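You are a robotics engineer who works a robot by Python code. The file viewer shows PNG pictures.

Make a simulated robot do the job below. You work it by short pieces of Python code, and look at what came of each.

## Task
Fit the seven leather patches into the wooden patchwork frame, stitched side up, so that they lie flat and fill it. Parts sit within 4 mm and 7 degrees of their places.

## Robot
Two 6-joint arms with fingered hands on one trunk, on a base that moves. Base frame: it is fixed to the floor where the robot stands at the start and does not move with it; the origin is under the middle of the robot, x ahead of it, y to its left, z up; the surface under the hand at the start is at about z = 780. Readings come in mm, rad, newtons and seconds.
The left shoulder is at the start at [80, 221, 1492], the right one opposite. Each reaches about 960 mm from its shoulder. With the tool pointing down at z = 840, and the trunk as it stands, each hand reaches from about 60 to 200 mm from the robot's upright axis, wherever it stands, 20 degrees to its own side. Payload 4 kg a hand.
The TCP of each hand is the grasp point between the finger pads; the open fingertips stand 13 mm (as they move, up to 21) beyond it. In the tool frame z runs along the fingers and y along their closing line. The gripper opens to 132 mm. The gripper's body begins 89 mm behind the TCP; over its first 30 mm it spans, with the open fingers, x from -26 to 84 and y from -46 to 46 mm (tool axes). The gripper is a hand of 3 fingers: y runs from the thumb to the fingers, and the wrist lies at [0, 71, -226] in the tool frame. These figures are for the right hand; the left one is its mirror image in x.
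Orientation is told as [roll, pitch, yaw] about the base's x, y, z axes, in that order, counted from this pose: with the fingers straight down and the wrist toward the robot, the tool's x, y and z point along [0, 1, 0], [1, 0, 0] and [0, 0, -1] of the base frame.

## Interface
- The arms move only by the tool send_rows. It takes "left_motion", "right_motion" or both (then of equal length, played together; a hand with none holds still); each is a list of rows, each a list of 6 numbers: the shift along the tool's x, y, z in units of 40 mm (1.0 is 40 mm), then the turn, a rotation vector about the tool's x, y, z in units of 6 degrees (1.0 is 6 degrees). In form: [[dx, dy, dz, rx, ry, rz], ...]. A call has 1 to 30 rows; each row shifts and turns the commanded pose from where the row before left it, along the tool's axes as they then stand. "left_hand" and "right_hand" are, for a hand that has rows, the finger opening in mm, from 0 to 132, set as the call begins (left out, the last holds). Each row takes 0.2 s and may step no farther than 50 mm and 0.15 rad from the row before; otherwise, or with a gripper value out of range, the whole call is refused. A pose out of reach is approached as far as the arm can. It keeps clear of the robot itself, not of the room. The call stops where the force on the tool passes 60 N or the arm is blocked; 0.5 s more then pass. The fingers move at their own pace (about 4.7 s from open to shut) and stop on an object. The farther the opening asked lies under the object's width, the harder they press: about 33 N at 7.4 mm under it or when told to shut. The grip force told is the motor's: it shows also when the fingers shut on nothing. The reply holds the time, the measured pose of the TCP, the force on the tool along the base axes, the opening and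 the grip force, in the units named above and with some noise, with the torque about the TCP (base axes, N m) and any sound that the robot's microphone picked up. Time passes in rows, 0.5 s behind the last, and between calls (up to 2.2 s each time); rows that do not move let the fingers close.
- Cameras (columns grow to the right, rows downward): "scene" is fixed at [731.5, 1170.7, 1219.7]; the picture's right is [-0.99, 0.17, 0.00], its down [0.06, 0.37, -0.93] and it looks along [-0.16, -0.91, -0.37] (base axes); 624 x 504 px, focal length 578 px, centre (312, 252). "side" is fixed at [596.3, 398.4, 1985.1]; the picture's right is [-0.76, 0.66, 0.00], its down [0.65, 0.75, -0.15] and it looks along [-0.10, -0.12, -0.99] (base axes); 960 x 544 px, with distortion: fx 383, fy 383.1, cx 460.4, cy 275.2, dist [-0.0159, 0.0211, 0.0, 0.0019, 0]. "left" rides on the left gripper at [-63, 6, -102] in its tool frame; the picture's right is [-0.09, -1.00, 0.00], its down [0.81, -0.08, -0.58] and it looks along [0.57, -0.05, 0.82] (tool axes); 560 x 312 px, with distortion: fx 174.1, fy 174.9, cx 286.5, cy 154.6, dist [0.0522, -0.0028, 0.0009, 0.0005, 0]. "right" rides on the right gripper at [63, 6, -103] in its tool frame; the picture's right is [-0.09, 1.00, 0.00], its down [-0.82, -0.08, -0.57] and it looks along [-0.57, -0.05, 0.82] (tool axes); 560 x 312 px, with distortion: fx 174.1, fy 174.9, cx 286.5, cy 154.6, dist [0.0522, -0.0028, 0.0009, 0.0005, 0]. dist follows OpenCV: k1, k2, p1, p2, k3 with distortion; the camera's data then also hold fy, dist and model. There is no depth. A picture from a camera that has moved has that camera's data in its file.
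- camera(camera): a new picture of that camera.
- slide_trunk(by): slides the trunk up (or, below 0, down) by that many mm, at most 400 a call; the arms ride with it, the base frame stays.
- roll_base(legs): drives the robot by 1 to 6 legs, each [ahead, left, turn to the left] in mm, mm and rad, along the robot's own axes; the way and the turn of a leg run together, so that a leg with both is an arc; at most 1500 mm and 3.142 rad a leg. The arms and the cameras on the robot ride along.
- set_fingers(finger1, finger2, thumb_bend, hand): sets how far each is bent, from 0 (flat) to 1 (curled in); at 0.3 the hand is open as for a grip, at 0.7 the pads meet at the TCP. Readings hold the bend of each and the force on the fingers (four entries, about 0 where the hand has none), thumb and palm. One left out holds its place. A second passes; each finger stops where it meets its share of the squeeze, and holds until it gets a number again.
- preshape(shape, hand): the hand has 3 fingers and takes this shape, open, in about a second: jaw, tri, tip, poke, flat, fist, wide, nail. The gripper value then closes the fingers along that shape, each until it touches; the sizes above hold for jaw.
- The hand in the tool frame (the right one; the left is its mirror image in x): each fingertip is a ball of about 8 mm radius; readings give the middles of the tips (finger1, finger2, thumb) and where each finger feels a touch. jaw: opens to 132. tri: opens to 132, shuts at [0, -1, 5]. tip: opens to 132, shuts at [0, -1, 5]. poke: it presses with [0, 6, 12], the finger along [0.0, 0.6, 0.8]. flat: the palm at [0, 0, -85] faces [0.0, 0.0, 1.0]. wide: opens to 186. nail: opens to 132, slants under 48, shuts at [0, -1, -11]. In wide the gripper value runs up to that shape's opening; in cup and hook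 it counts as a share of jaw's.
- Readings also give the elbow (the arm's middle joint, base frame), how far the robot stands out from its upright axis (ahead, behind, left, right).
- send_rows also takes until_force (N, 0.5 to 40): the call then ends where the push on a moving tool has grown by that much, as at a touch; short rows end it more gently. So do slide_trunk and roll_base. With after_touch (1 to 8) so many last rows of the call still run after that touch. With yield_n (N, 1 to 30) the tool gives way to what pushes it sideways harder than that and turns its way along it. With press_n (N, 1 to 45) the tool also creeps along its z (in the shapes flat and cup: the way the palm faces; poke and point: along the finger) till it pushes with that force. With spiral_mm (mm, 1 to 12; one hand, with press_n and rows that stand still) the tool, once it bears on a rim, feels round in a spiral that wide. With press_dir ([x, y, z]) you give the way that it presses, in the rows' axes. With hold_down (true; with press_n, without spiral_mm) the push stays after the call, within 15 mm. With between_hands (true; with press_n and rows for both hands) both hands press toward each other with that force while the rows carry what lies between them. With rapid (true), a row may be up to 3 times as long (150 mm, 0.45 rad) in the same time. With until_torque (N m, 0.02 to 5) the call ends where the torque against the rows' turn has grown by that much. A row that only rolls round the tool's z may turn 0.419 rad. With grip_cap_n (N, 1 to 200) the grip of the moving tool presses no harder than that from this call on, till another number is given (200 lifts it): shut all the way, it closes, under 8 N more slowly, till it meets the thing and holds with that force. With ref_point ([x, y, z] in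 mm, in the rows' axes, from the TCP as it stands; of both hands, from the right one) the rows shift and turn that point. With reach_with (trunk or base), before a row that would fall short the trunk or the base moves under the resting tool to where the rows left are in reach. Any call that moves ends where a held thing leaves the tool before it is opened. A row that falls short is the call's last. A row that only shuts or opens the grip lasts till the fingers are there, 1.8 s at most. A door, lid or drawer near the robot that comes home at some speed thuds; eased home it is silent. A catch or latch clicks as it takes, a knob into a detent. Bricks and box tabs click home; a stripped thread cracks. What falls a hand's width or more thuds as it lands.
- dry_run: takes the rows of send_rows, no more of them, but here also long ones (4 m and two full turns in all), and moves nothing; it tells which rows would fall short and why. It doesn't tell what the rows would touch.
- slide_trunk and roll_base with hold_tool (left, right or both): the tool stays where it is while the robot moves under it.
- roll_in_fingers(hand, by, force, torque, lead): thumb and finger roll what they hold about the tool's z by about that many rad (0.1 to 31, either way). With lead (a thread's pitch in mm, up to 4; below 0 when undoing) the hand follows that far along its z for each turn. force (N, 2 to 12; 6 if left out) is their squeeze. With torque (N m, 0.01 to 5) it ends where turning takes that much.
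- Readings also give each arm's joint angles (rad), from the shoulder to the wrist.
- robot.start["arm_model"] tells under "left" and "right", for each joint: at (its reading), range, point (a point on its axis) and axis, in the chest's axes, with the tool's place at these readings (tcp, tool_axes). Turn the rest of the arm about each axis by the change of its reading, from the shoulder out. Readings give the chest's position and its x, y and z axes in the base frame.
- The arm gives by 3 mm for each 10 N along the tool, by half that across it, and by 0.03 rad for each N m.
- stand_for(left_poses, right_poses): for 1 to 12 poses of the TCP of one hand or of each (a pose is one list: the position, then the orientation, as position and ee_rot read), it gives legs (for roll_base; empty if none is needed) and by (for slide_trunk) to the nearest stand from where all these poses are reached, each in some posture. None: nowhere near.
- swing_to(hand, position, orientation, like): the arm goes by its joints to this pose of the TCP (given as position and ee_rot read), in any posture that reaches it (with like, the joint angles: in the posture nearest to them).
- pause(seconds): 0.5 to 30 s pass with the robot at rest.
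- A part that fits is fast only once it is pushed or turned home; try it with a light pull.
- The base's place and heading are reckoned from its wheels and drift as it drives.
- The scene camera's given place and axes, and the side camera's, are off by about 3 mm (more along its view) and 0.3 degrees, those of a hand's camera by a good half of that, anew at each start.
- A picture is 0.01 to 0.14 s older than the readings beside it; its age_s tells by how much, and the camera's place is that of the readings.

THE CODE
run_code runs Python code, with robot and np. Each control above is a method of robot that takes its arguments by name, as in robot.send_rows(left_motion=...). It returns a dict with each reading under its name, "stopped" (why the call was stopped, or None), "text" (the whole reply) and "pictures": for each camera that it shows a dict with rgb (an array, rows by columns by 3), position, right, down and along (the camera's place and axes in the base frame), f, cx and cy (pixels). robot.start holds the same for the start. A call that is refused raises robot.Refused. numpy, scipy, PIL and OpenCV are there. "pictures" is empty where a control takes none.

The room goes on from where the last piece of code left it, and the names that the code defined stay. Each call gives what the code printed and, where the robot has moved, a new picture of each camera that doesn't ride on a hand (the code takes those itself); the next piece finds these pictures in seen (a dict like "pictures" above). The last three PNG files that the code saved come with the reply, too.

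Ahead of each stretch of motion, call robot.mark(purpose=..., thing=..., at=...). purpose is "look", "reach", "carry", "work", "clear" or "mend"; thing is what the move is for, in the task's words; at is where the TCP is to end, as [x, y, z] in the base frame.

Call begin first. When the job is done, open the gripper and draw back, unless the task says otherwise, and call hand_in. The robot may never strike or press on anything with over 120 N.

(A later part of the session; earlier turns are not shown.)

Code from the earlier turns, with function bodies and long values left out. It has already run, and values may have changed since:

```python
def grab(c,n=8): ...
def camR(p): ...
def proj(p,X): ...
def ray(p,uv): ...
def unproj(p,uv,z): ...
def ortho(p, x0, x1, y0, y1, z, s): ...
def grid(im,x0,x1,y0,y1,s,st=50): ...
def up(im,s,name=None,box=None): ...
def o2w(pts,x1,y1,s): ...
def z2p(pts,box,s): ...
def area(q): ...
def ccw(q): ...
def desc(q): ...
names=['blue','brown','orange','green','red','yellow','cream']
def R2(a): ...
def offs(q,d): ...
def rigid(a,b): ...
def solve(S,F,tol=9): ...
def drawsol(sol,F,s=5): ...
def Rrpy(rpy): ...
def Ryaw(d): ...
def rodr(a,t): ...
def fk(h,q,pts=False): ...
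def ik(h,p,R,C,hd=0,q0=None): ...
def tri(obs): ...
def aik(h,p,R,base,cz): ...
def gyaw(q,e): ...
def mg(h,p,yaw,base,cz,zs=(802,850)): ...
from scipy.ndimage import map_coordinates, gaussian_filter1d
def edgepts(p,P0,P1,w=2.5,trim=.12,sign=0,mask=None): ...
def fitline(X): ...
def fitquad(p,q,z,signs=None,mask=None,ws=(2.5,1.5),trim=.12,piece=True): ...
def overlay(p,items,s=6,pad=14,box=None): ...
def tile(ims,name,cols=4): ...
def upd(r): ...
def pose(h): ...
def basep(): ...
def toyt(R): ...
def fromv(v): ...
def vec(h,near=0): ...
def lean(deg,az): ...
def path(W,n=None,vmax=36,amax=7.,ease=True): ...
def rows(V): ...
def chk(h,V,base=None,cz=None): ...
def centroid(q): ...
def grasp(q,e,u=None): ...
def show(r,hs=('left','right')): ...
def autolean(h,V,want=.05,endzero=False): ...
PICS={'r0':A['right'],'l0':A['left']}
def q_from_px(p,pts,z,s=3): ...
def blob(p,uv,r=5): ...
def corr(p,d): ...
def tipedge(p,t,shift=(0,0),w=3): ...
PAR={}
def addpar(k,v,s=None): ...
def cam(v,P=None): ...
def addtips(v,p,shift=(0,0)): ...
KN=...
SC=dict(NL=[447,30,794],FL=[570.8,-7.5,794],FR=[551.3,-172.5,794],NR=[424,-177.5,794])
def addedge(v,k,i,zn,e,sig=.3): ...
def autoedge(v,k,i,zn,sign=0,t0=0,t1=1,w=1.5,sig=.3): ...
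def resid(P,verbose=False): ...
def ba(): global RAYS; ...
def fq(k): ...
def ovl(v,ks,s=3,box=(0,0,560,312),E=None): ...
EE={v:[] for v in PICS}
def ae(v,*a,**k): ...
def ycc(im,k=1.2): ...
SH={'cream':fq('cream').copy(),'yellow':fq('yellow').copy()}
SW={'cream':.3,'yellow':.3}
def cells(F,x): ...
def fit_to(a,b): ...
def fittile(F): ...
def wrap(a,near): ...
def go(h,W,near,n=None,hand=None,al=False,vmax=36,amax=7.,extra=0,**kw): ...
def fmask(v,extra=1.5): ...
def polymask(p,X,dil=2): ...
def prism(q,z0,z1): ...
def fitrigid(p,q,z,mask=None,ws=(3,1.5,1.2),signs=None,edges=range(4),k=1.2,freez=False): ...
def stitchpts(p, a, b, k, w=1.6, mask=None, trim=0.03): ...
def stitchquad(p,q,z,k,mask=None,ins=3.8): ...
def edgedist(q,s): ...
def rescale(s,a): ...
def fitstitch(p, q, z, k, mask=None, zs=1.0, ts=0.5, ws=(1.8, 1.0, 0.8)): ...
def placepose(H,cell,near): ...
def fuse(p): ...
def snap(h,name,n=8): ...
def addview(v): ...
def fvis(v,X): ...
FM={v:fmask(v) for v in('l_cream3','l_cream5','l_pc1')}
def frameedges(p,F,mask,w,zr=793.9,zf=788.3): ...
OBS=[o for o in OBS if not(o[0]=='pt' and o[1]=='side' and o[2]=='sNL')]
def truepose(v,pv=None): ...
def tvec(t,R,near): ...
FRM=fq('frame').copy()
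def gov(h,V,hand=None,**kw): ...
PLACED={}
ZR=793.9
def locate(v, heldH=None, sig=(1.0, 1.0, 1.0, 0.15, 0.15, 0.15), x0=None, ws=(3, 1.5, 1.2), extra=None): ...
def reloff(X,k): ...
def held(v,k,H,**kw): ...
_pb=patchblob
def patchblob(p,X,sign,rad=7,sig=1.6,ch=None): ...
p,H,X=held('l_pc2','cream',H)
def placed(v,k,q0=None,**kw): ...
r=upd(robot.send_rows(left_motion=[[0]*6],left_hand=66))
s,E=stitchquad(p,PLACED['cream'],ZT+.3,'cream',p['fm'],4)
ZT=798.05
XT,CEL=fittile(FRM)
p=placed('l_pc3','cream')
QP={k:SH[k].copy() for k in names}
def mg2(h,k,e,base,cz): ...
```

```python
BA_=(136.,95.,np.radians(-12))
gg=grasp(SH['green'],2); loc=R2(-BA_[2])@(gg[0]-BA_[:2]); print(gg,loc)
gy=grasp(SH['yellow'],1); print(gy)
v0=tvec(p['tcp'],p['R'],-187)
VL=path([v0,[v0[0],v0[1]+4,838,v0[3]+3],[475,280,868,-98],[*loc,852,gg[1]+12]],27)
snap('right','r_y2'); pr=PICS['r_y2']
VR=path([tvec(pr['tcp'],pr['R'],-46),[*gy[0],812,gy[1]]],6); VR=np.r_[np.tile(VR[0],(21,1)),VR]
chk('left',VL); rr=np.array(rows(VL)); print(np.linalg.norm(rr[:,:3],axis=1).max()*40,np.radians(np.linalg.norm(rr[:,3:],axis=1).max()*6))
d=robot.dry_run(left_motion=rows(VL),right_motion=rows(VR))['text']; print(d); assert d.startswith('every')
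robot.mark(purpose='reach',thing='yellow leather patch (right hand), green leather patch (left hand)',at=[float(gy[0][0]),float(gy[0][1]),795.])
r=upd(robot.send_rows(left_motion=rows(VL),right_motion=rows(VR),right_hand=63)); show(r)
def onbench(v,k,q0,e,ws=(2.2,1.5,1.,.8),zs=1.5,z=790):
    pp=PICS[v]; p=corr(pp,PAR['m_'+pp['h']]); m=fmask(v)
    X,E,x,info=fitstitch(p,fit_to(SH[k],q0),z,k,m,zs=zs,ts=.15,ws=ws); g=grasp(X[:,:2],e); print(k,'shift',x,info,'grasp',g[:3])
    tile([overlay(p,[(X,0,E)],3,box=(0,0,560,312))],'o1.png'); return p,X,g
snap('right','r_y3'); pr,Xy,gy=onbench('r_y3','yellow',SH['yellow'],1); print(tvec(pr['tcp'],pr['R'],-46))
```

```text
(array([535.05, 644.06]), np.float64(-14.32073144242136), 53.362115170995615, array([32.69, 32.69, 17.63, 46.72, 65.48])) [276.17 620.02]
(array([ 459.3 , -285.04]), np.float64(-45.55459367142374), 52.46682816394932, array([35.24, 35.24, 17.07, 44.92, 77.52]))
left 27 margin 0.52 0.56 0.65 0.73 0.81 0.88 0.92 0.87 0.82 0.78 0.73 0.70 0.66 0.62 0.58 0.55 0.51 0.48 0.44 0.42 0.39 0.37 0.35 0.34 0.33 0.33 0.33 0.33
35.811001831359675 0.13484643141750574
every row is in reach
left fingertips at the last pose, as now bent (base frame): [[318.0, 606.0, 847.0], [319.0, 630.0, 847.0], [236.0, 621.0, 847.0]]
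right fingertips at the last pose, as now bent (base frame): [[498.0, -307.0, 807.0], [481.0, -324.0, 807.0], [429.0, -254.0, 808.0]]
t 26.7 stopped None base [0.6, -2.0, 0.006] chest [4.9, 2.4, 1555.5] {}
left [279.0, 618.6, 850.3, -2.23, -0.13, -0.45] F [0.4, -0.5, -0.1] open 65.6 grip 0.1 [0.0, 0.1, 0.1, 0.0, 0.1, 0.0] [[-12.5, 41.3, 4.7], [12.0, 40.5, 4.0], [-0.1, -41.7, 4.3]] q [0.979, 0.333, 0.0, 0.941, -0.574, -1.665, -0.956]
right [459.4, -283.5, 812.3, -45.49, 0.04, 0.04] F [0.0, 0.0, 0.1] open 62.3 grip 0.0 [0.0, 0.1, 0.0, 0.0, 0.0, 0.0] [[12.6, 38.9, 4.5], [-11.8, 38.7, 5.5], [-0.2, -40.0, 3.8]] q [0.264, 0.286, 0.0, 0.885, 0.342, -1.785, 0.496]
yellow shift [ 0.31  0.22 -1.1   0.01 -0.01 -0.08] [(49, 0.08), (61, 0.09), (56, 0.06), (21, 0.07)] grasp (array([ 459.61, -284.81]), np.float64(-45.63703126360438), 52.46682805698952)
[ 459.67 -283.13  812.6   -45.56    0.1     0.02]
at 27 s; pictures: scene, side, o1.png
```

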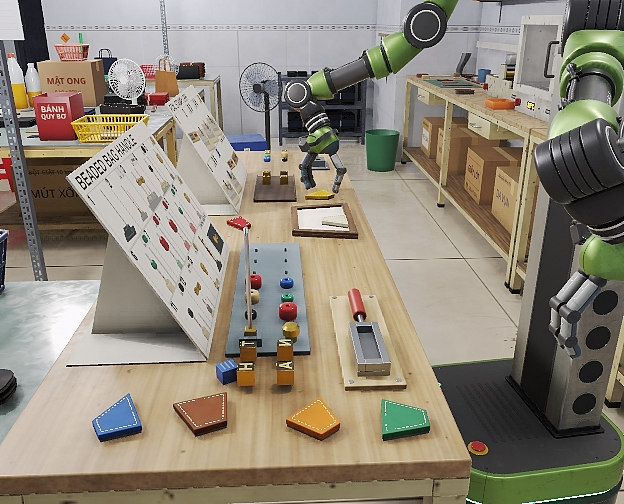

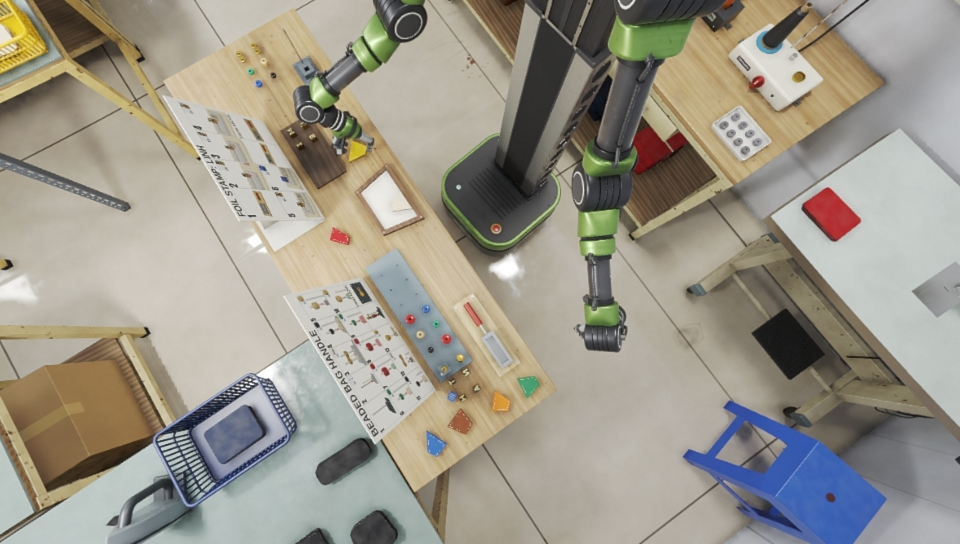

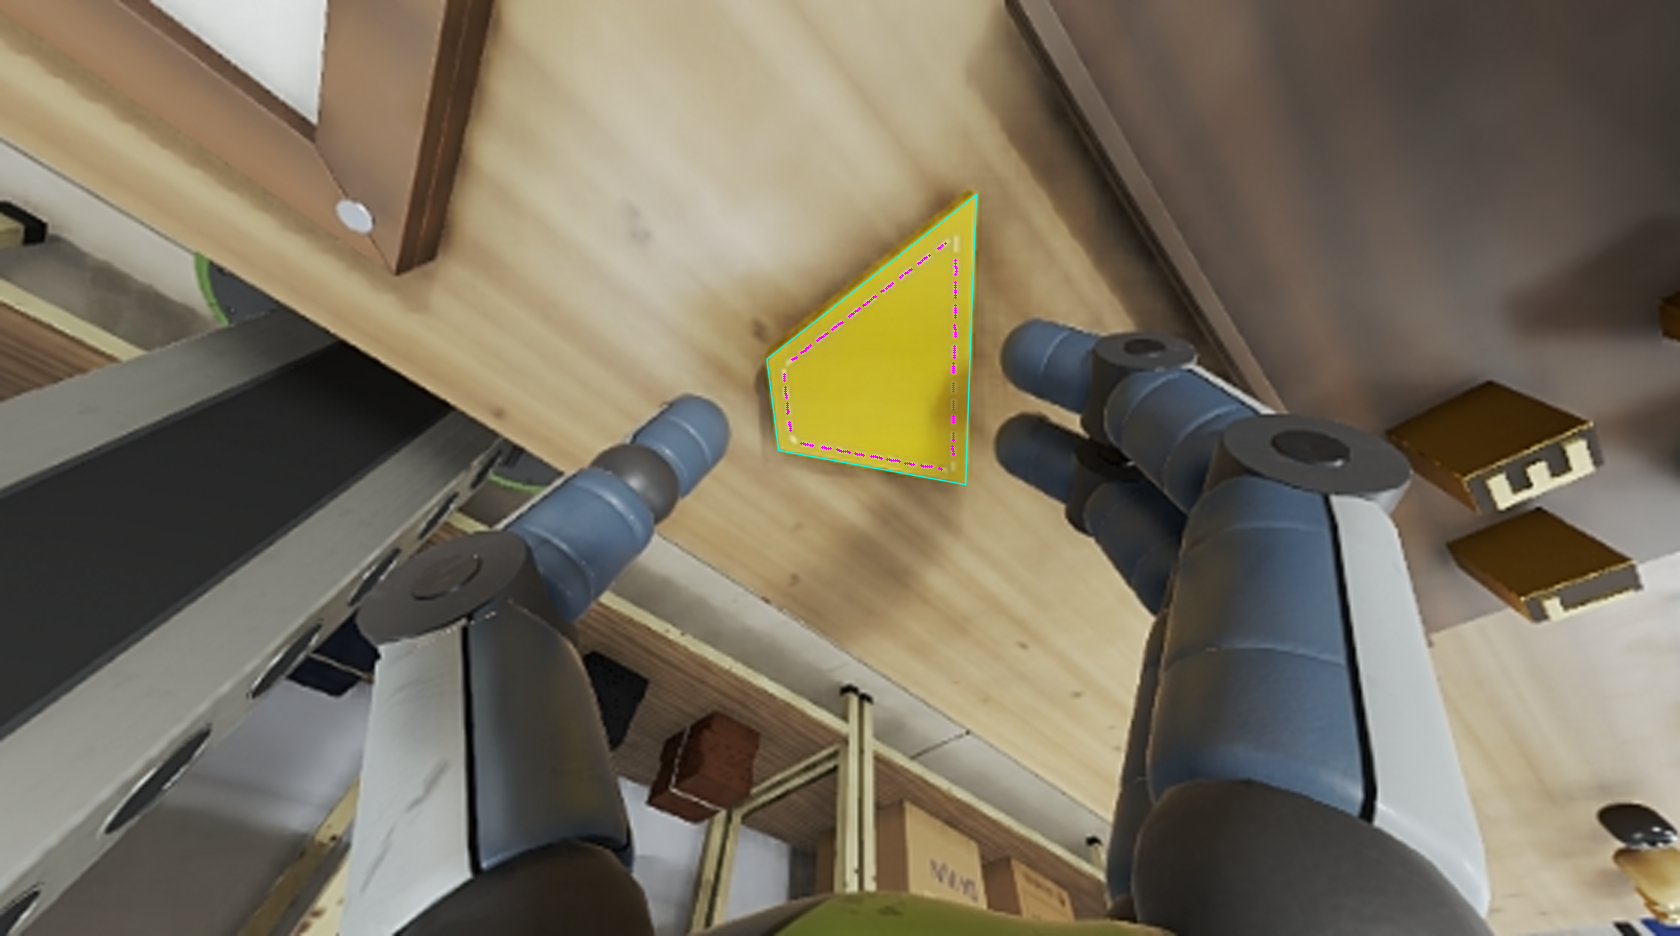

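```python
def addframeobs(v,mask,w=3):
    addview(v); FM[v]=mask; p=cam(v); EE[v]=[]
    for i in range(len(KN)):
        X=np.r_[PAR['k%d'%i],780]; c=(X-p['position'])@camR(p).T
        if c[2]>30 and np.hypot(*c[:2])<2*c[2] and fvis(v,X):
            uv,sc=patchblob(p,X,-1,5,2.2)
            if uv is not None and sc>1.8 and np.linalg.norm(unproj(p,uv,780)-X)<3.5: OBS.append(('pt',v,'k%d'%i,'z_table',uv,.5)); EE[v].append(uv[None])
    for s in SC:
        X=np.r_[PAR['s'+s],794.5]; c=(X-p['position'])@camR(p).T
        if c[2]>30 and np.hypot(*c[:2])<2*c[2] and fvis(v,X):
            uv,sc=patchblob(p,X,1,6,2.4,2)
            if uv is not None and sc>10: OBS.append(('pt',v,'s'+s,'z_screw',uv,.3)); EE[v].append(uv[None])
addframeobs('r_y3',fmask('r_y3'))
ae('r_y3','frame',0,'z_rim',-1,0,.2,w=3);ae('r_y3','frame',3,'z_rim',1,.8,1,w=2.5);ae('r_y3','frame',3,'z_floor',-1,.8,.97,w=2.5)
for v in('r_yellow','r_y3'):
    s,E=stitchquad(cam(v),SH['yellow'],790.3,'yellow',fmask(v),4); addpar('sty',s)
    for i in range(4): addedge(v,'sty',i,'z_st',E[i],.12)
ba(); print(np.sqrt(area(fq('sty'))),np.sqrt(area(offs(SH['yellow'],-4))),tvec(*truepose('r_y3'),-46))
up(snap('left','l_out')['rgb'],3,'o2.png');
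```

```text
big ('pt', 'l_cream5') k9  [0.47 2.97]
rms 0.3738108781179554
m_left [1.59, -1.86, 0.57, 0.1, -0.07, 0.06] [0.35, 0.3, 0.54, 0.1, 0.11, 0.09]
m_right [-1.07, 1.01, 1.78, 0.03, -0.09, 0.05] [0.43, 0.34, 0.62, 0.13, 0.14, 0.1]
m_scene [-0.82, 1.04, 1.21, -0.06, 0.14, -0.06] [2.19, 1.92, 3.06, 0.09, 0.1, 0.12]
m_side [-0.2, 0.07, 1.12, 0.09, 0.0, 0.11] [2.67, 2.63, 2.91, 0.12, 0.13, 0.12]
z_table [779.88] [0.26]
z_screw [794.58] [0.33]
z_rim [793.85] [0.33]
z_floor [788.26] [0.35]
z_top [790.05] [0.27]
rad [8.21] [0.13]
v_l_cream [0.24, 0.09, 0.52, -0.05, -0.02, 0.07] 
v_r_yellow [-0.02, 0.22, -0.22, 0.02, 0.01, -0.03] 
v_r0 [0.14, 0.14, -0.14, -0.02, -0.02, 0.02] 
v_r1 [-0.0, -0.17, 0.47, 0.01, -0.06, -0.01] 
v_l_cream3 [0.03, 0.42, -0.64, 0.03, -0.18, -0.09] 
v_l_cream5 [0.38, -0.83, 0.77, 0.06, 0.11, -0.01] 
v_l_pc1 [-0.02, 0.02, 0.15, -0.0, -0.01, 0.05] 
z_st [790.33] [0.2]
v_r_y3 [-0.01, 0.68, -0.15, 0.02, 0.02, 0.04] 
43.96712158762724 44.18206447484018 [ 459.24 -283.4   813.13  -45.54    0.12    0.06]
at 27 s; pictures: o2.png
```

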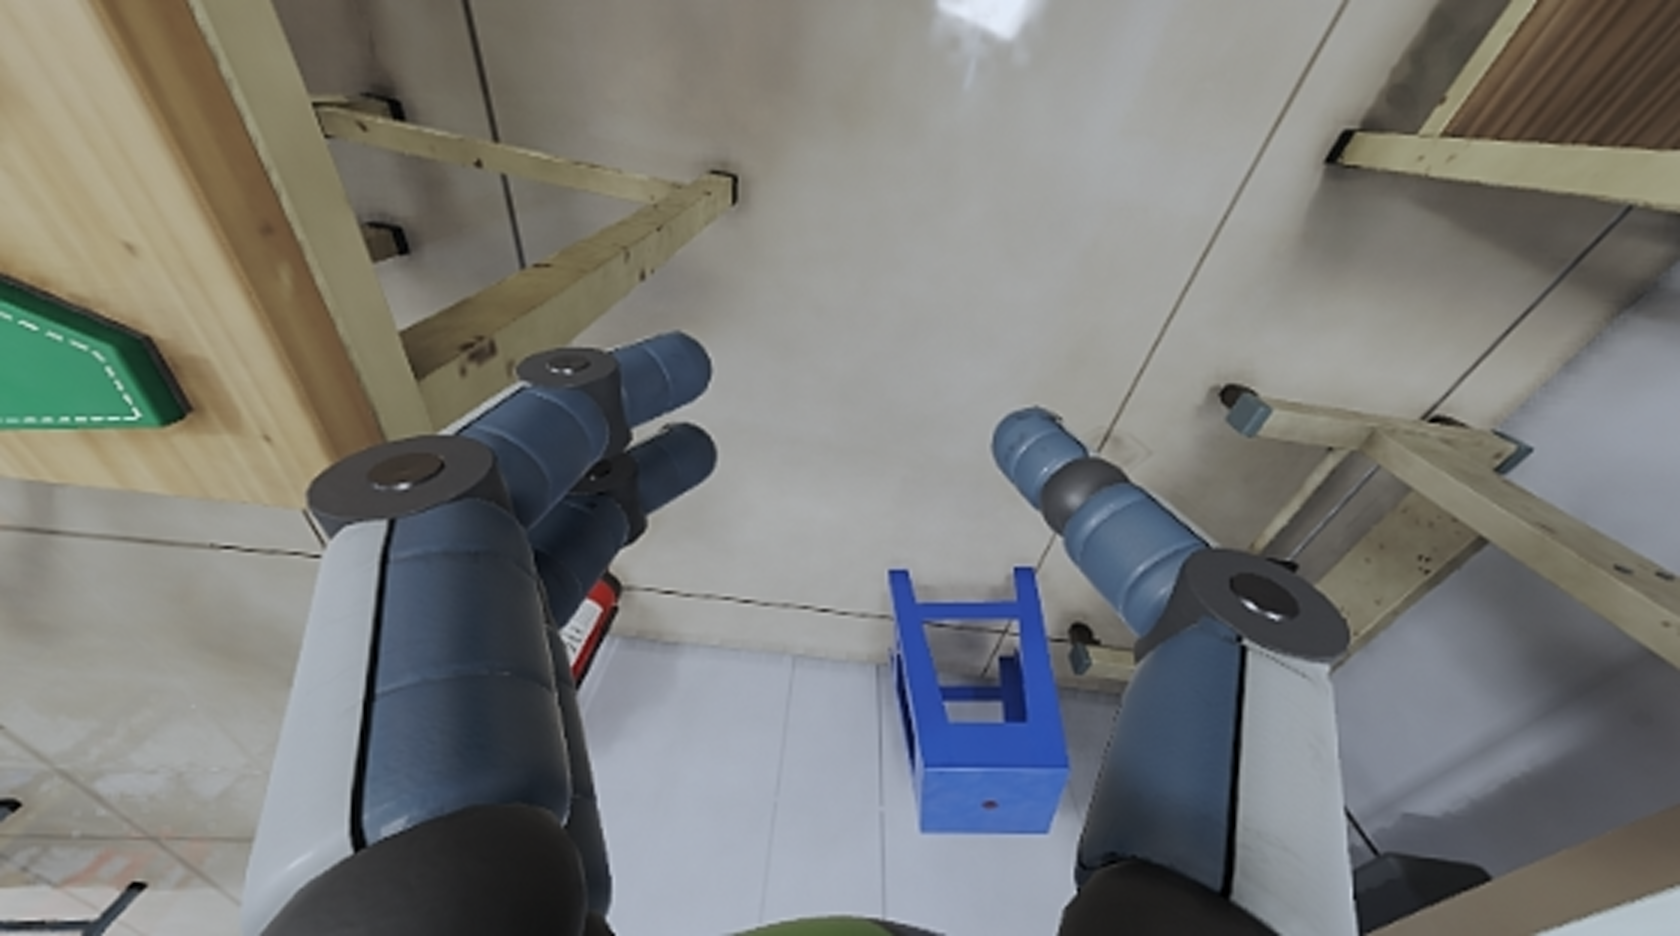

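```python
SH['yellow']=offs(fq('sty'),4); FRM=fq('frame').copy(); XT,CEL=fittile(FRM)
gy=grasp(SH['yellow'],1)
r=gov('right',path([tvec(*truepose('r_y3'),-46),[*gy[0],804,gy[1]],[*gy[0],794.8,gy[1]]],5),until_force=5)
assert r['right_position'][2]<798
r=upd(robot.send_rows(right_motion=[[0]*6],right_hand=0,grip_cap_n=8)); show(r,('right',)); print(r.get('right_touch'))
snap('right','r_y4'); pr,Xy,_=onbench('r_y4','yellow',SH['yellow'],1); Hy=(Xy-pr['tcp'])@pr['R']; print(Hy)
```

```text
gaps [-0.11, 1.02] {'blue': 0.5, 'yellow': 0.1, 'brown': 0.4, 'red': 1.0, 'cream': 0.3, 'green': 0.2, 'orange': 0.3}
t 28.1 stopped None base [0.6, -2.0, 0.006] chest [5.0, 2.3, 1555.5] {}
right [458.9, -287.2, 794.7, -45.49, 0.12, 0.12] F [-0.2, 0.2, 0.0] open 62.3 grip 0.1 [0.0, 0.1, 0.1, 0.1, 0.1, 0.0] [[12.6, 38.9, 4.5], [-11.8, 38.7, 5.5], [-0.2, -40.0, 3.8]] q [0.269, 0.332, 0.0, 0.756, 0.335, -1.707, 0.463]
   aim [459.37, -284.86, 794.8, -45.61, 0.0, 0.0] touch None
t 29.6 stopped None base [0.6, -2.0, 0.006] chest [4.9, 2.3, 1555.5] {}
right [458.9, -287.3, 794.6, -45.49, 0.04, 0.04] F [0.3, 0.5, -0.6] open 49.5 grip 7.3 [3.7, 3.8, 0.1, 0.0, 7.3, 0.1] [[11.6, 33.4, 5.0], [-12.0, 33.0, 5.7], [-0.5, -33.9, 4.2]] q [0.269, 0.332, 0.0, 0.754, 0.335, -1.707, 0.463]
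[[11.1, 25.3, 4.7], [-12.3, 27.5, 5.3], [-0.2, -26.7, 3.5]]
yellow shift [ 0.88 -0.75  0.98  0.    0.    0.15] [(51, 0.1), (69, 0.15), (56, 0.05), (22, 0.11)] grasp (array([ 460.24, -285.62]), np.float64(-45.46077151932063), 52.30453531590052)
[[-17.05 -27.63   4.43]
 [-33.91  25.9    4.32]
 [ 43.18  25.81   4.41]
 [ 10.72 -25.82   4.46]]
at 30 s; pictures: scene, side, o1.png
```

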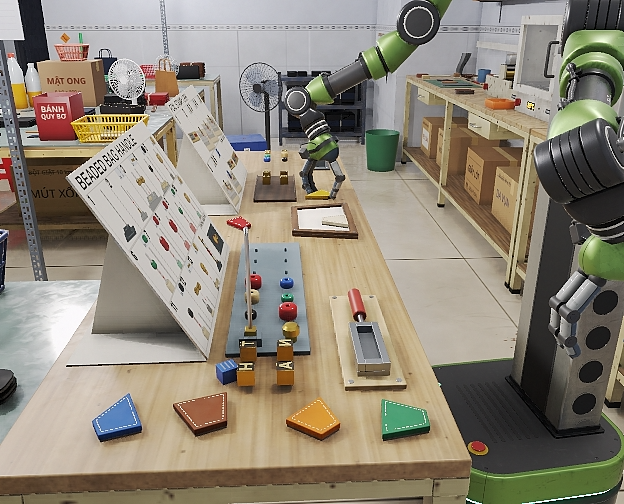

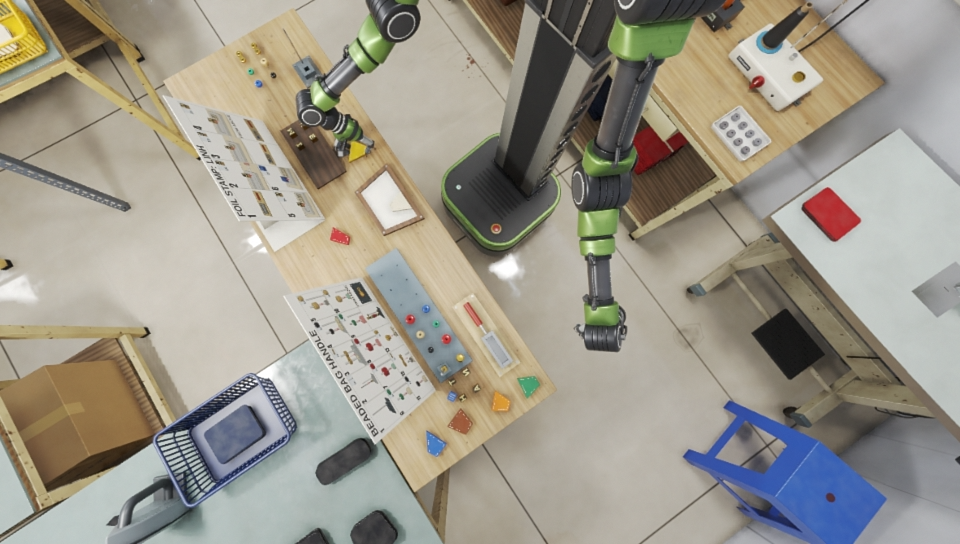

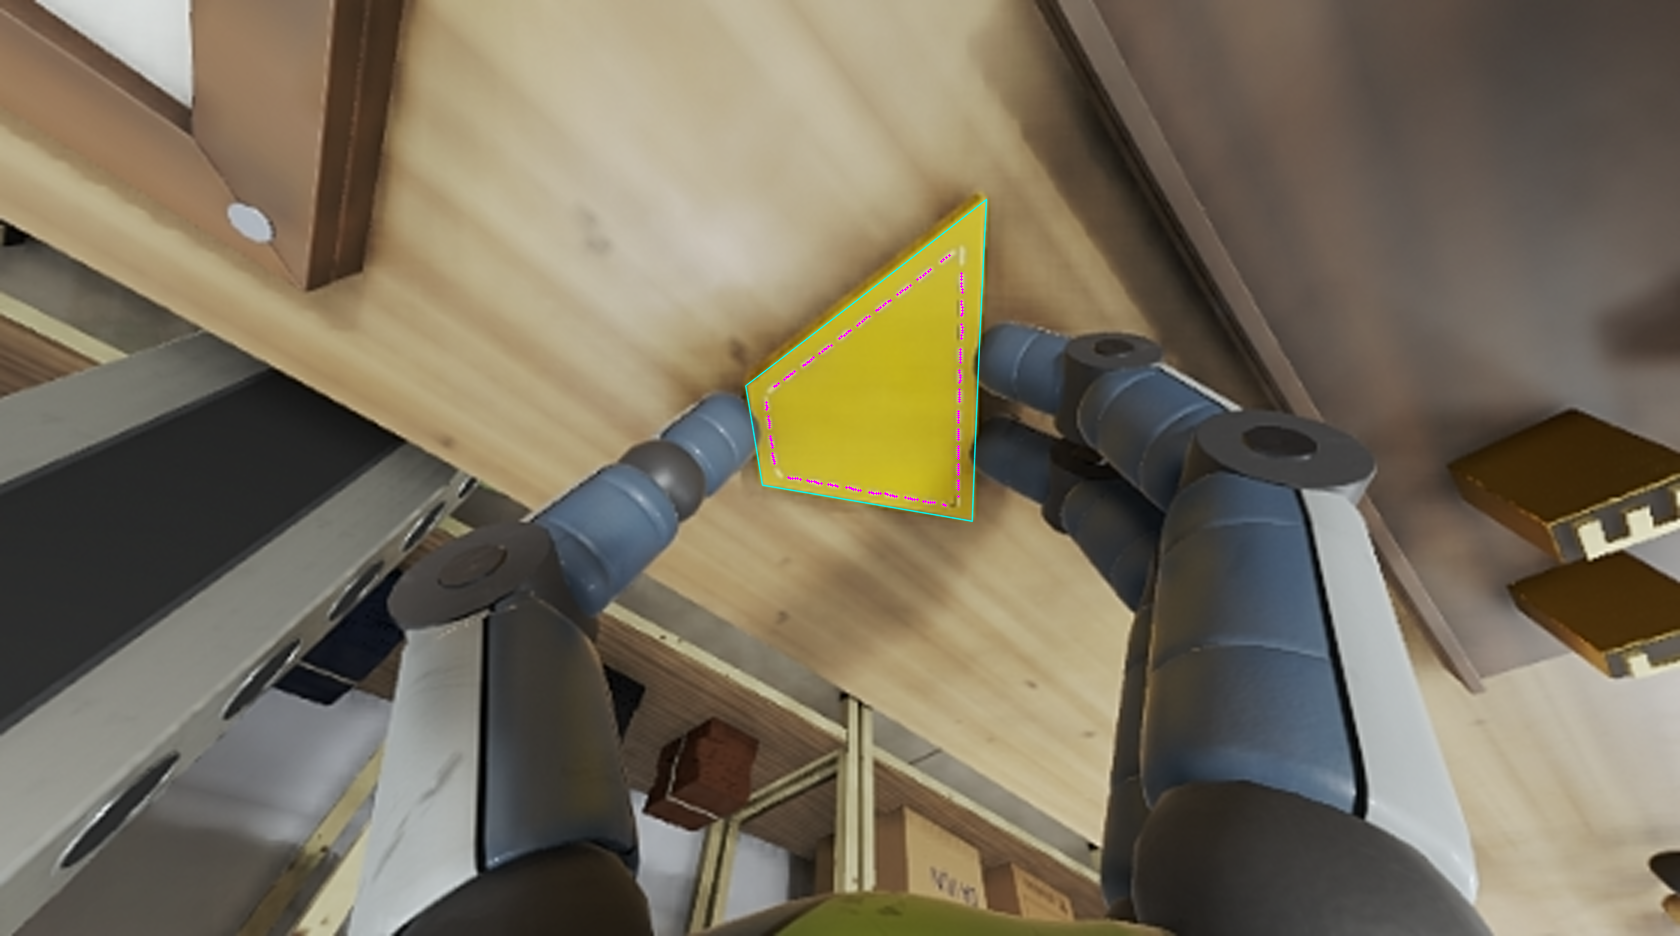

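```python
tp,yw=placepose(Hy,CEL['yellow'],0); loc=R2(-BA_[2])@(tp-BA_[:2]); print(tp,yw,loc)
v0=tvec(pr['tcp'],pr['R'],-46)
V=path([v0,[v0[0],v0[1]+3,816,v0[3]+1],[445,-190,829,-20],[*loc,826,yw+12]],12); chk('right',V)
robot.mark(purpose='carry',thing='yellow leather patch',at=[float(tp[0]),float(tp[1]),808.5])
r=gov('right',V); assert r['right_opening']>45
def leg(cur,goal):
    th=goal[2]-cur[2]; d=R2(-cur[2])@(np.array(goal[:2])-cur[:2])
    if abs(th)>1e-4: d=np.linalg.solve(np.array([[np.sin(th),np.cos(th)-1],[1-np.cos(th),np.sin(th)]])/th,d)
    return [float(d[0]),float(d[1]),float(th)]
r=upd(robot.roll_base(legs=[leg((0,0,0),BA_)])); show(r); print(r['chest axes'],r['text'][:200])
snap('right','r_py1');snap('left','l_g1')
pp=PICS['r_py1']; pm=corr(pp,PAR['m_right']); pl=corr(PICS['l_g1'],PAR['m_left'])
tile([overlay(pm,[(FRM,ZR,None),(Hy@pp['R'].T+pp['tcp'],0,None)],3,box=(0,0,560,312))],'o1.png')
tile([overlay(pl,[(SH[k],790,None) for k in('green','orange')],3,box=(0,0,560,312))],'o2.png')
```

```text
[526.67 -85.66] -6.765216985784122 [419.69 -95.49]
right 12 margin 0.27 0.24 0.18 0.14 0.12 0.10 0.09 0.08 0.07 0.07 0.07 0.07 0.07
t 32.4 stopped None base [0.6, -2.0, 0.006] chest [2.7, 1.3, 1555.9] {}
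right [418.5, -96.7, 823.3, 5.1, -0.41, 0.08] F [0.1, 0.2, -1.1] open 49.6 grip 8.7 [3.6, 3.7, 0.0, 0.0, 7.4, 0.0] [[12.2, 32.2, 5.7], [-11.7, 31.7, 4.8], [-0.5, -33.9, 4.2]] q [-0.311, 0.216, 0.0, 1.021, 0.145, -1.92, 0.223]
   aim [419.69, -95.49, 826.0, 5.23, 0.0, 0.0] touch [[10.8, 25.8, 5.0], [-12.0, 25.5, 4.9], [0.1, -27.3, 4.2]]
t 34.7 stopped None base [134.7, 96.8, -0.202] chest [135.9, 95.6, 1556.4] {}
left [531.4, 643.7, 851.6, -13.92, -0.26, -0.58] F [0.2, -0.4, -0.7] open 65.4 grip 0.1 [0.1, 0.0, 0.0, 0.0, 0.1, 0.0] [[-12.5, 41.3, 4.7], [12.0, 40.5, 4.0], [-0.1, -41.7, 4.3]] q [0.979, 0.33, 0.0, 0.944, -0.574, -1.667, -0.958]
right [524.2, -85.1, 825.6, -6.47, -0.22, 0.08] F [-0.6, 0.4, 0.5] open 49.6 grip 8.1 [3.6, 3.7, 0.1, 0.0, 7.4, 0.0] [[12.2, 32.2, 5.7], [-11.7, 31.7, 4.8], [-0.5, -33.9, 4.2]] q [-0.311, 0.215, 0.0, 1.025, 0.147, -1.922, 0.223]
[[0.9792, -0.2028, -0.0009], [0.2028, 0.9792, -0.0006], [0.001, 0.0005, 1.0]] time_s: 34.7
left_position: [531.4, 643.7, 851.6]
left_ee_rot: [-0.002, -0.011, -0.243]
left_force: [0.2, -0.4, -0.7]
left_wrist_torque: [0.0, -0.01, -0.02]
left_opening: 65.4
left_finger_force: 0.1
l
at 35 s; pictures: scene, side, o1.png, o2.png
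```

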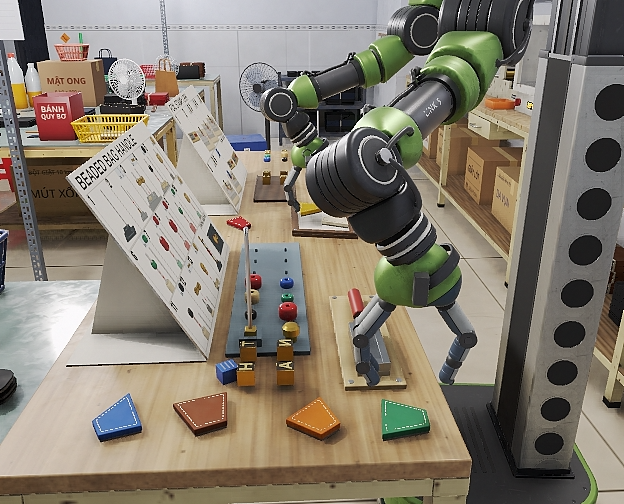

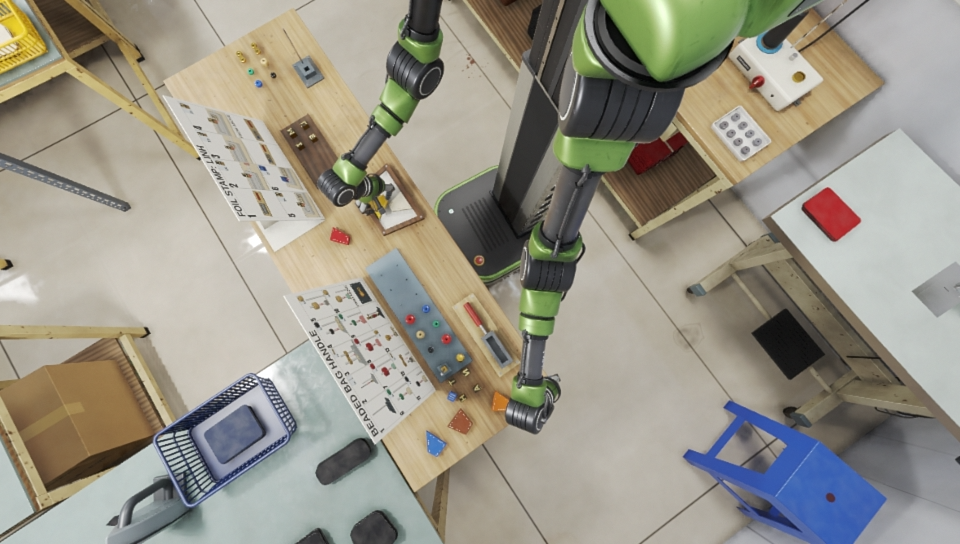

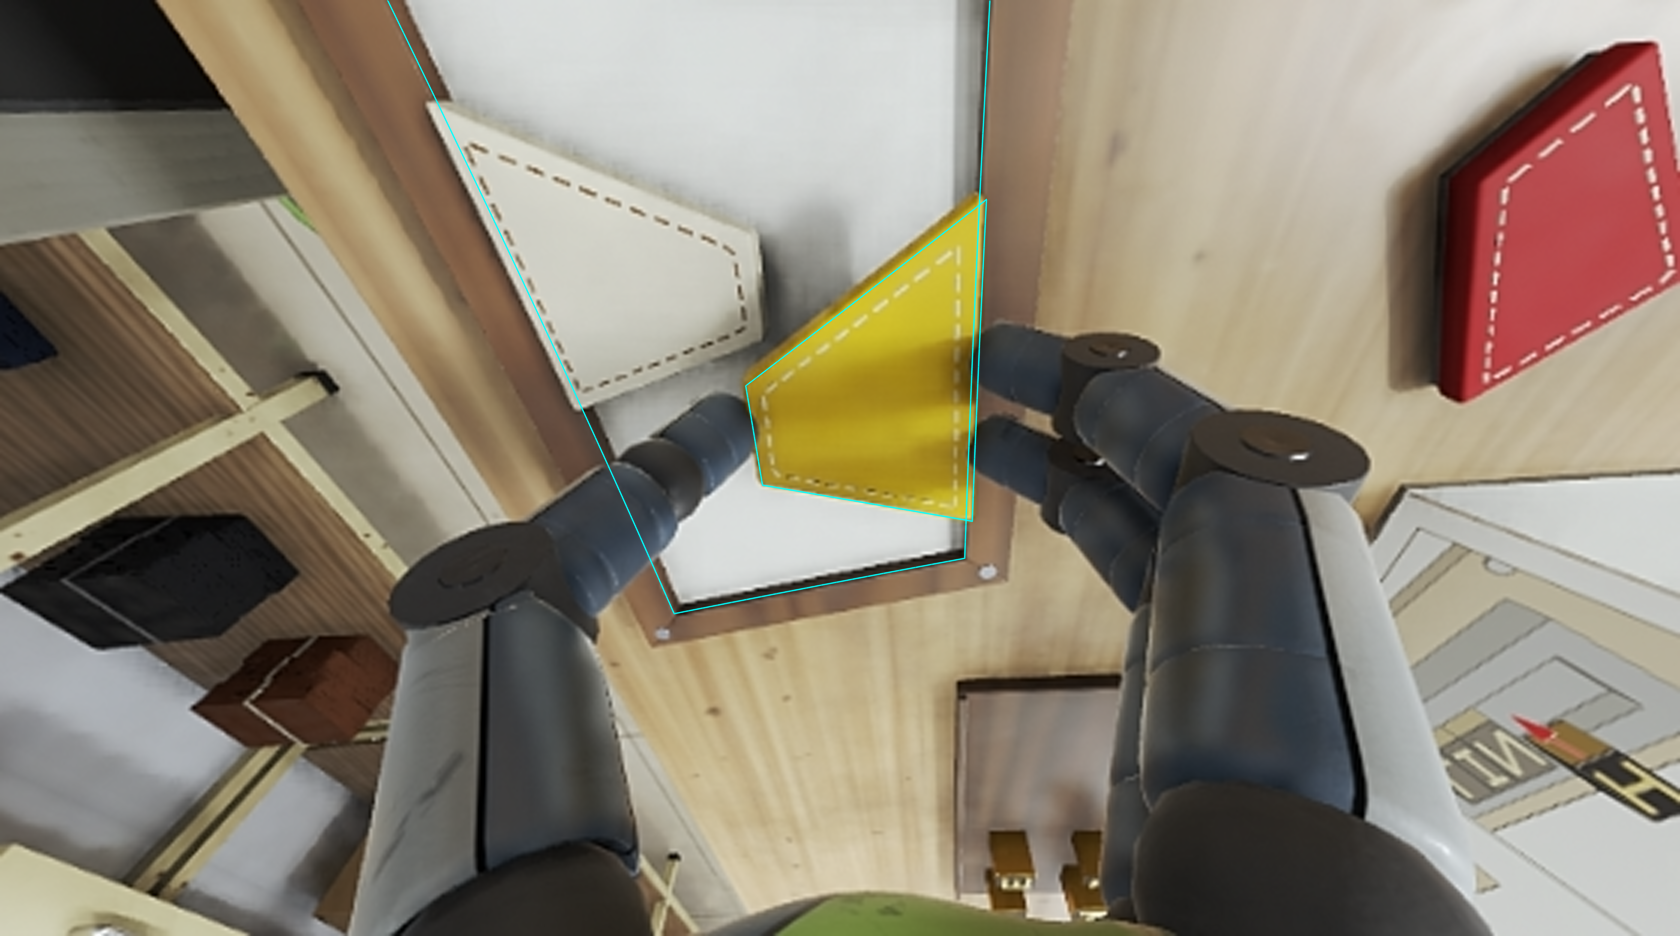

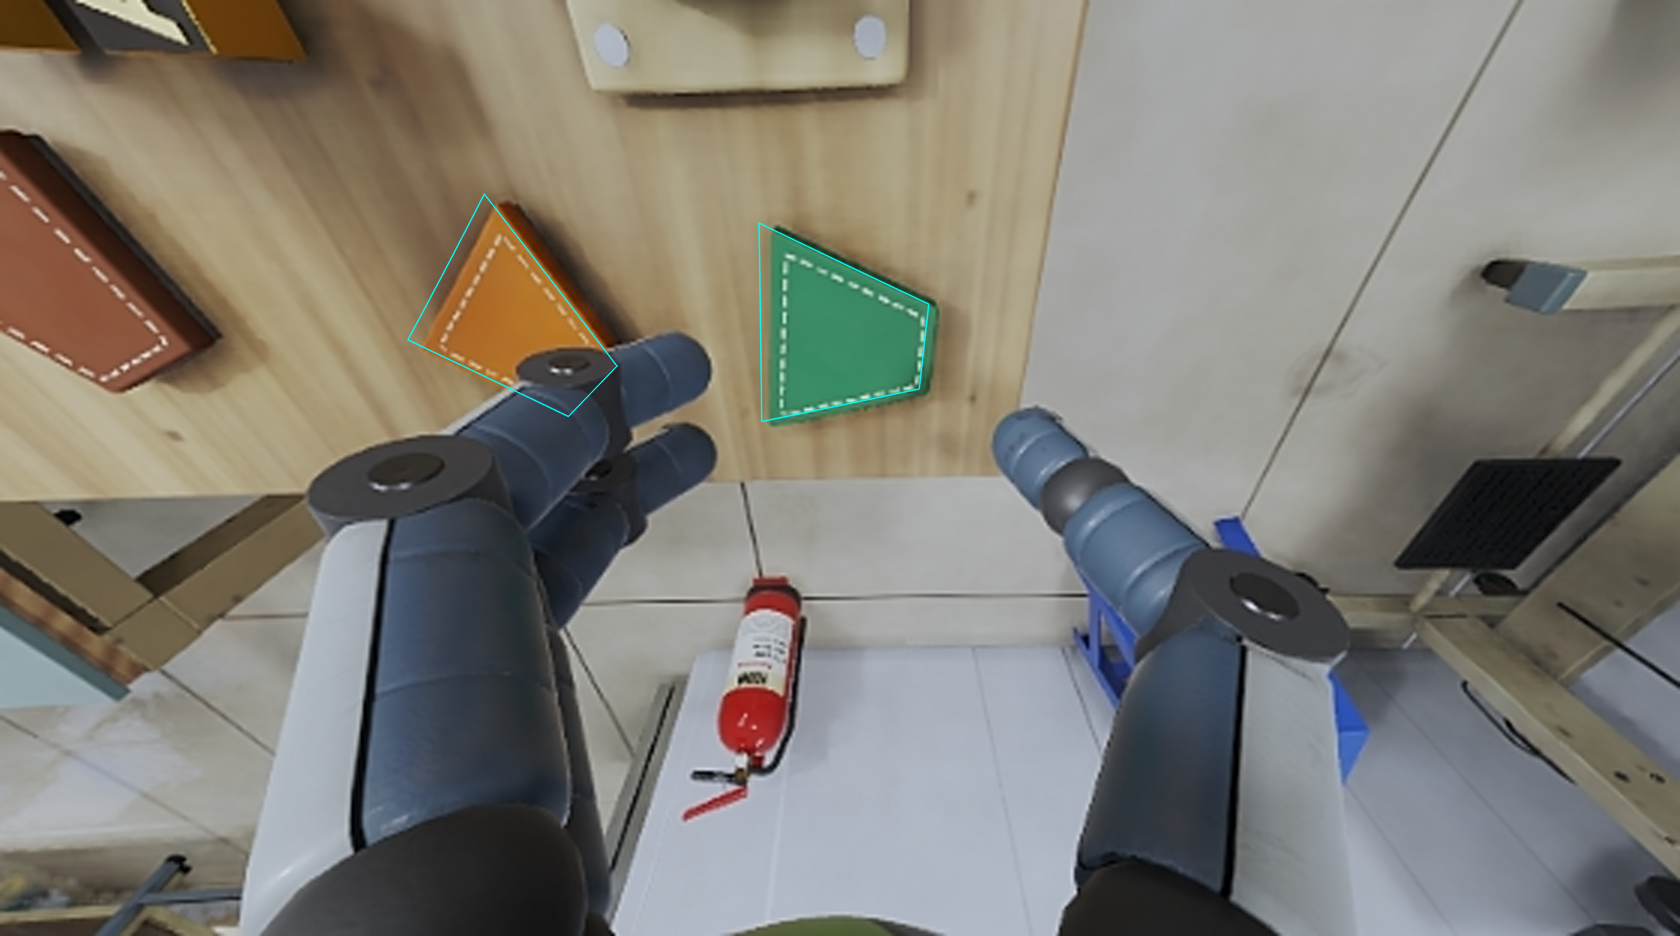

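```python
p,Hy,X=held('r_py1','yellow',Hy,sig=(3,3,1,.15,.15,.5)); pR=p
Xc,_,x,info=fitstitch(p,PLACED['cream'],ZT,'cream',p['hm'],zs=2,ts=.01); print('cream',reloff(Xc,'cream'),Xc[:,2].mean(),info)
Xr,_,x,info=fitstitch(p,fit_to(CEL['red'],SH['red']),790,'red',p['hm'],zs=.01,ts=.01,ws=(2.5,1.5,1)); print(x,info)
s,E=stitchquad(p,Xr[:,:2],790.3,'red',p['hm'],4); SH['red']=offs(s,4); SW['red']=.4; print(desc(SH['red']),desc(CEL['red']))
pl,Xg,gg=onbench('l_g1','green',SH['green']+[-2.7,1.7],2)
s,E=stitchquad(pl,Xg[:,:2],790.3,'green',fmask('l_g1'),4); print(desc(offs(s,4)),desc(SH['green']))
XT,CEL=fittile(FRM)
for k in PLACED: print(k,reloff(PLACED[k],k))
print(reloff(X,'yellow'))
```

```text
locate [-0.18  0.45 -0.46 -0.02  0.   -0.28] sd [0.14 0.22 0.17 0.07 0.11 0.05] pts 9 edges [(0, 84), (0, 90), (1, 30), (3, 40), (3, 46)] cost 2.7
yellow in-hand change [-0.67 -0.21 -0.46 -0.77 -0.07  0.01] [(38, 0.28), (63, 0.1), (55, 0.07), (20, 0.12)] 
  OFFSET [-3.48  1.05 -0.02] z [820.17 820.54 819.52 819.81] wall gaps [52.95, 4.52, 4.49, 54.79]
cream [-0.15 -0.09 -0.04] 798.3306602084283 [(17, 0.13), (52, 0.04), (50, 0.08), (47, 0.1)]
[ 1.12  0.99  0.   -0.   -0.    0.34] [(56, 0.4), (32, 0.35), (57, 0.26), (17, 0.12)]
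(array([64.24, 44.1 , 62.3 , 26.99]), array([115.79,  68.74,  95.63,  79.84]), array([ -71.39,   39.87,  124.24, -135.6 ])) (array([64.06, 43.61, 61.53, 26.26]), array([116.15,  67.85,  96.29,  79.71]), array([-32.9 ,  79.25, 162.97, -96.74]))
green shift [-0.19  0.7   0.27  0.12 -0.53 -0.4 ] [(20, 0.2), (49, 0.14), (60, 0.19), (49, 0.16)] grasp (array([532.17, 646.48]), np.float64(-14.719581446151079), 53.3601097581222)
(array([29.36, 54.52, 65.88, 58.04]), array([105.67, 112.22,  72.48,  69.62]), array([-100.51,  -32.73,   74.79, -174.83])) (array([29.15, 55.27, 65.48, 57.43]), array([105.33, 112.34,  71.4 ,  70.93]), array([-100.58,  -32.92,   75.68, -175.25]))
gaps [-0.05, 0.96] {'blue': 0.6, 'yellow': 0.1, 'brown': 0.4, 'red': 0.3, 'cream': 0.2, 'green': 0.3, 'orange': 0.2}
cream [-0.1  -0.06  0.02]
[-3.48  1.07 -0.  ]
at 35 s; pictures: o1.png
```

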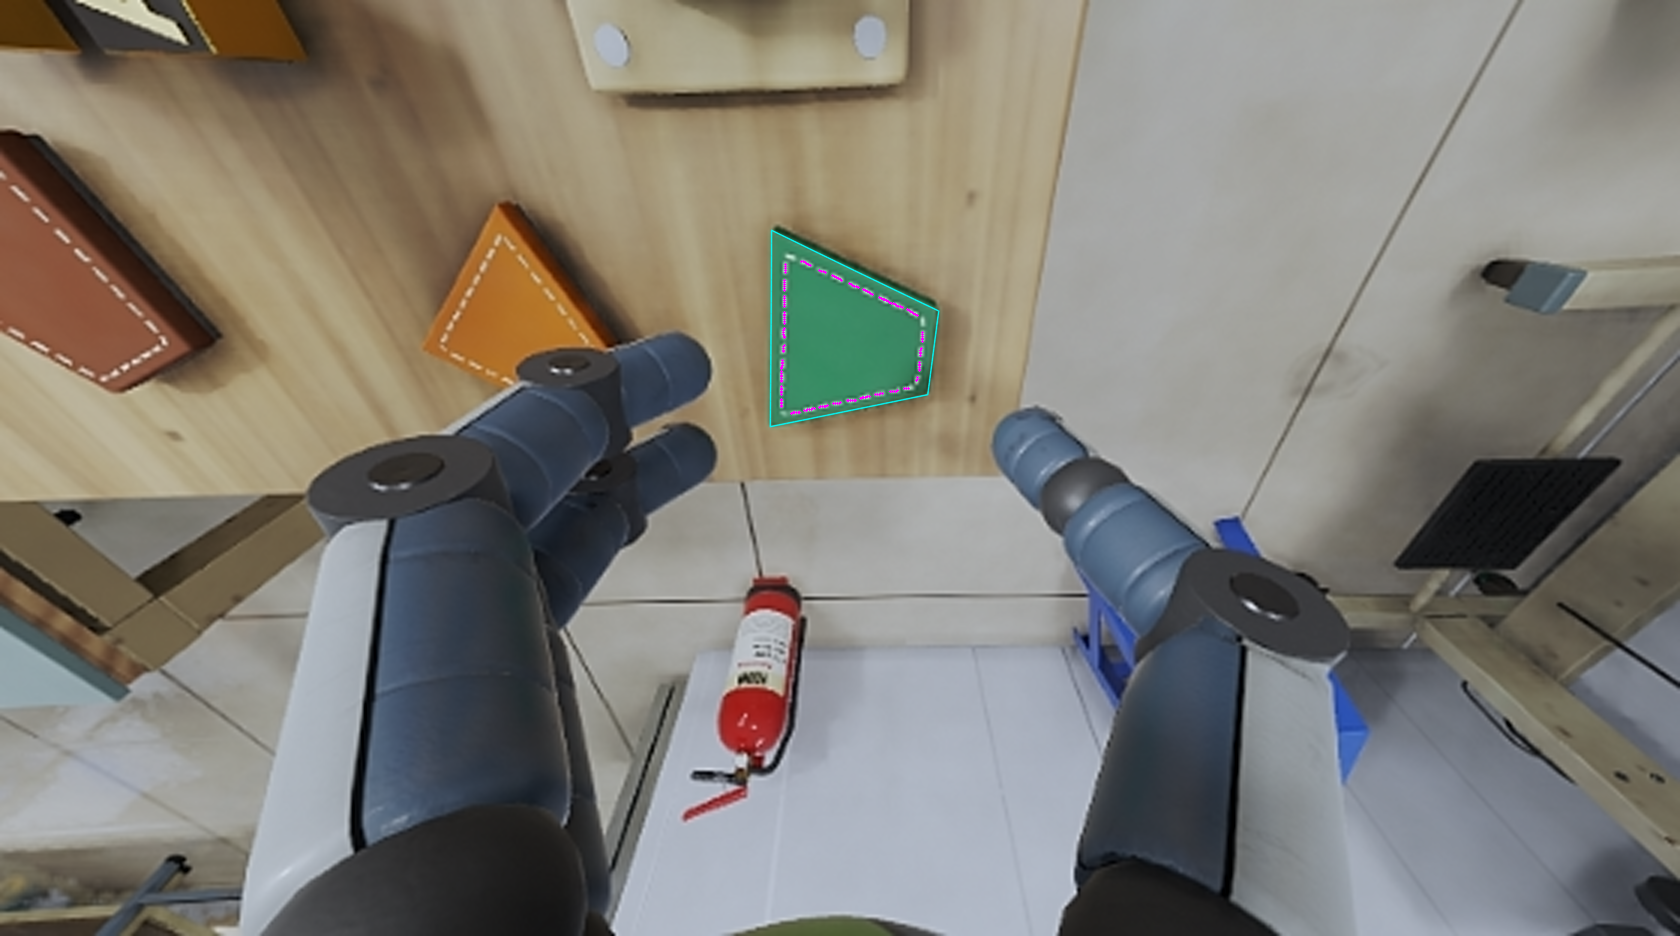

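```python
SH['green']=(offs(s,4)*2+Xg[:,:2])/3
import inspect
def stitchpts(p,a,b,k,w=1.6,mask=None,trim=.03):
    wt={'cream':[-.2,-.3,-.5],'yellow':[0,0,1],'orange':[0,.3,.7],'brown':[.2,.4,.4],'red':[.1,.5,.4],'green':[.5,.2,.3],'blue':[.5,.4,.1]}[k]; im=p['rgb'].astype(float)@wt
    L=np.linalg.norm(b-a); T=(b-a)/L; N=np.cross(T,[0,0,1.]); N/=np.linalg.norm(N); t=np.arange(trim*L+1.5,L*(1-trim)-1.5,.6); s=np.arange(-w-1.5,w+1.51,.1)
    X=a+t[:,None,None]*T+s[None,:,None]*N; uv=proj(p,X); v=map_coordinates(im,[uv[...,1],uv[...,0]],order=3,mode='nearest')
    g=-gaussian_filter1d(gaussian_filter1d(v,1,axis=0),5.5,axis=1,order=2,truncate=6,mode='nearest')*30; g[:,np.abs(s)>w]=-1e3
    j=g.argmax(1); ii=np.arange(len(t)); m=g[ii,j]; u=uv[ii,j]; H,W=im.shape
    ok=(np.abs(s[j])<w-.15)&(u[:,0]>2)&(u[:,0]<W-3)&(u[:,1]>2)&(u[:,1]<H-3)
    if mask is not None: ok&=~mask[np.clip(u[:,1].round().astype(int),0,H-1),np.clip(u[:,0].round().astype(int),0,W-1)]
    if ok.sum()<3: return np.zeros((0,2))
    ok&=m>max(2.5,.5*np.percentile(m[ok],85)); return u[ok]
p,Hy,X=held('r_py1','yellow',Hy,sig=(3,3,1,.15,.15,.5))
tp,yw=placepose(Hy,CEL['yellow'],0); print(Hy)
VR=path([tvec(p['tcp'],p['R'],0),[*tp,815,yw],[*tp,808.7,yw]],5)
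VL=path([tvec(pl['tcp'],pl['R'],0),[*gg[0],812,gg[1]]],5)
d=robot.dry_run(left_motion=rows(VL),right_motion=rows(VR))['text']; assert d.startswith('every'),d
r=upd(robot.send_rows(left_motion=rows(VL),right_motion=rows(VR))); show(r)
snap('right','r_py2'); p,Hy,X=held('r_py2','yellow',Hy,sig=(2,2,1,.15,.15,.3)); print(tvec(p['tcp'],p['R'],0))
```

```text
locate [-0.18  0.45 -0.46 -0.02  0.   -0.28] sd [0.14 0.22 0.17 0.07 0.11 0.05] pts 9 edges [(0, 84), (0, 90), (1, 31), (3, 40), (3, 46)] cost 2.7
yellow in-hand change [-0.   -0.   -0.   -0.82 -0.03  0.02] [(41, 0.29), (62, 0.1), (55, 0.07), (21, 0.12)] 
  OFFSET [-3.48  1.07  0.01] z [820.19 820.55 819.46 819.81] wall gaps [52.96, 4.51, 4.5, 54.79]
[[-17.35 -28.27   4.79]
 [-34.18  25.27   4.47]
 [ 42.89  25.15   5.21]
 [ 10.42 -26.46   5.05]]
t 36.1 stopped None base [134.7, 96.8, -0.202] chest [138.1, 96.6, 1557.2] {}
left [533.8, 646.2, 813.3, -14.55, -0.15, 0.1] F [0.3, -0.8, 0.4] open 65.4 grip 0.1 [0.1, 0.0, 0.1, 0.0, 0.0, 0.0] [[-12.5, 41.3, 4.7], [12.0, 40.5, 4.0], [-0.1, -41.7, 4.3]] q [0.977, 0.443, 0.0, 0.635, -0.583, -1.504, -0.857]
right [529.1, -83.9, 809.4, -6.47, -0.21, 0.2] F [-0.1, 0.4, -0.4] open 49.6 grip 7.9 [3.9, 3.6, 0.0, 0.1, 7.4, 0.1] [[12.2, 32.2, 5.7], [-11.7, 31.7, 4.8], [-0.5, -33.9, 4.2]] q [-0.307, 0.253, 0.0, 0.918, 0.141, -1.855, 0.209]
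locate [-1.62 -0.3  -0.42 -0.04 -0.01 -0.23] sd [0.12 0.2  0.16 0.08 0.1  0.06] pts 8 edges [(0, 90), (0, 96), (1, 50), (3, 38), (3, 44)] cost 5.0
yellow in-hand change [-0.    0.01  0.04 -0.79  0.    0.01] [(41, 0.28), (63, 0.1), (55, 0.08), (20, 0.12)] 
  OFFSET [0.23 0.31 0.05] z [804.13 804.44 803.39 803.75] wall gaps [54.23, 0.71, 0.75, 52.4]
[527.59 -85.15 808.76  -6.77  -0.31   0.13]
at 36 s; pictures: scene, side, o1.png
```

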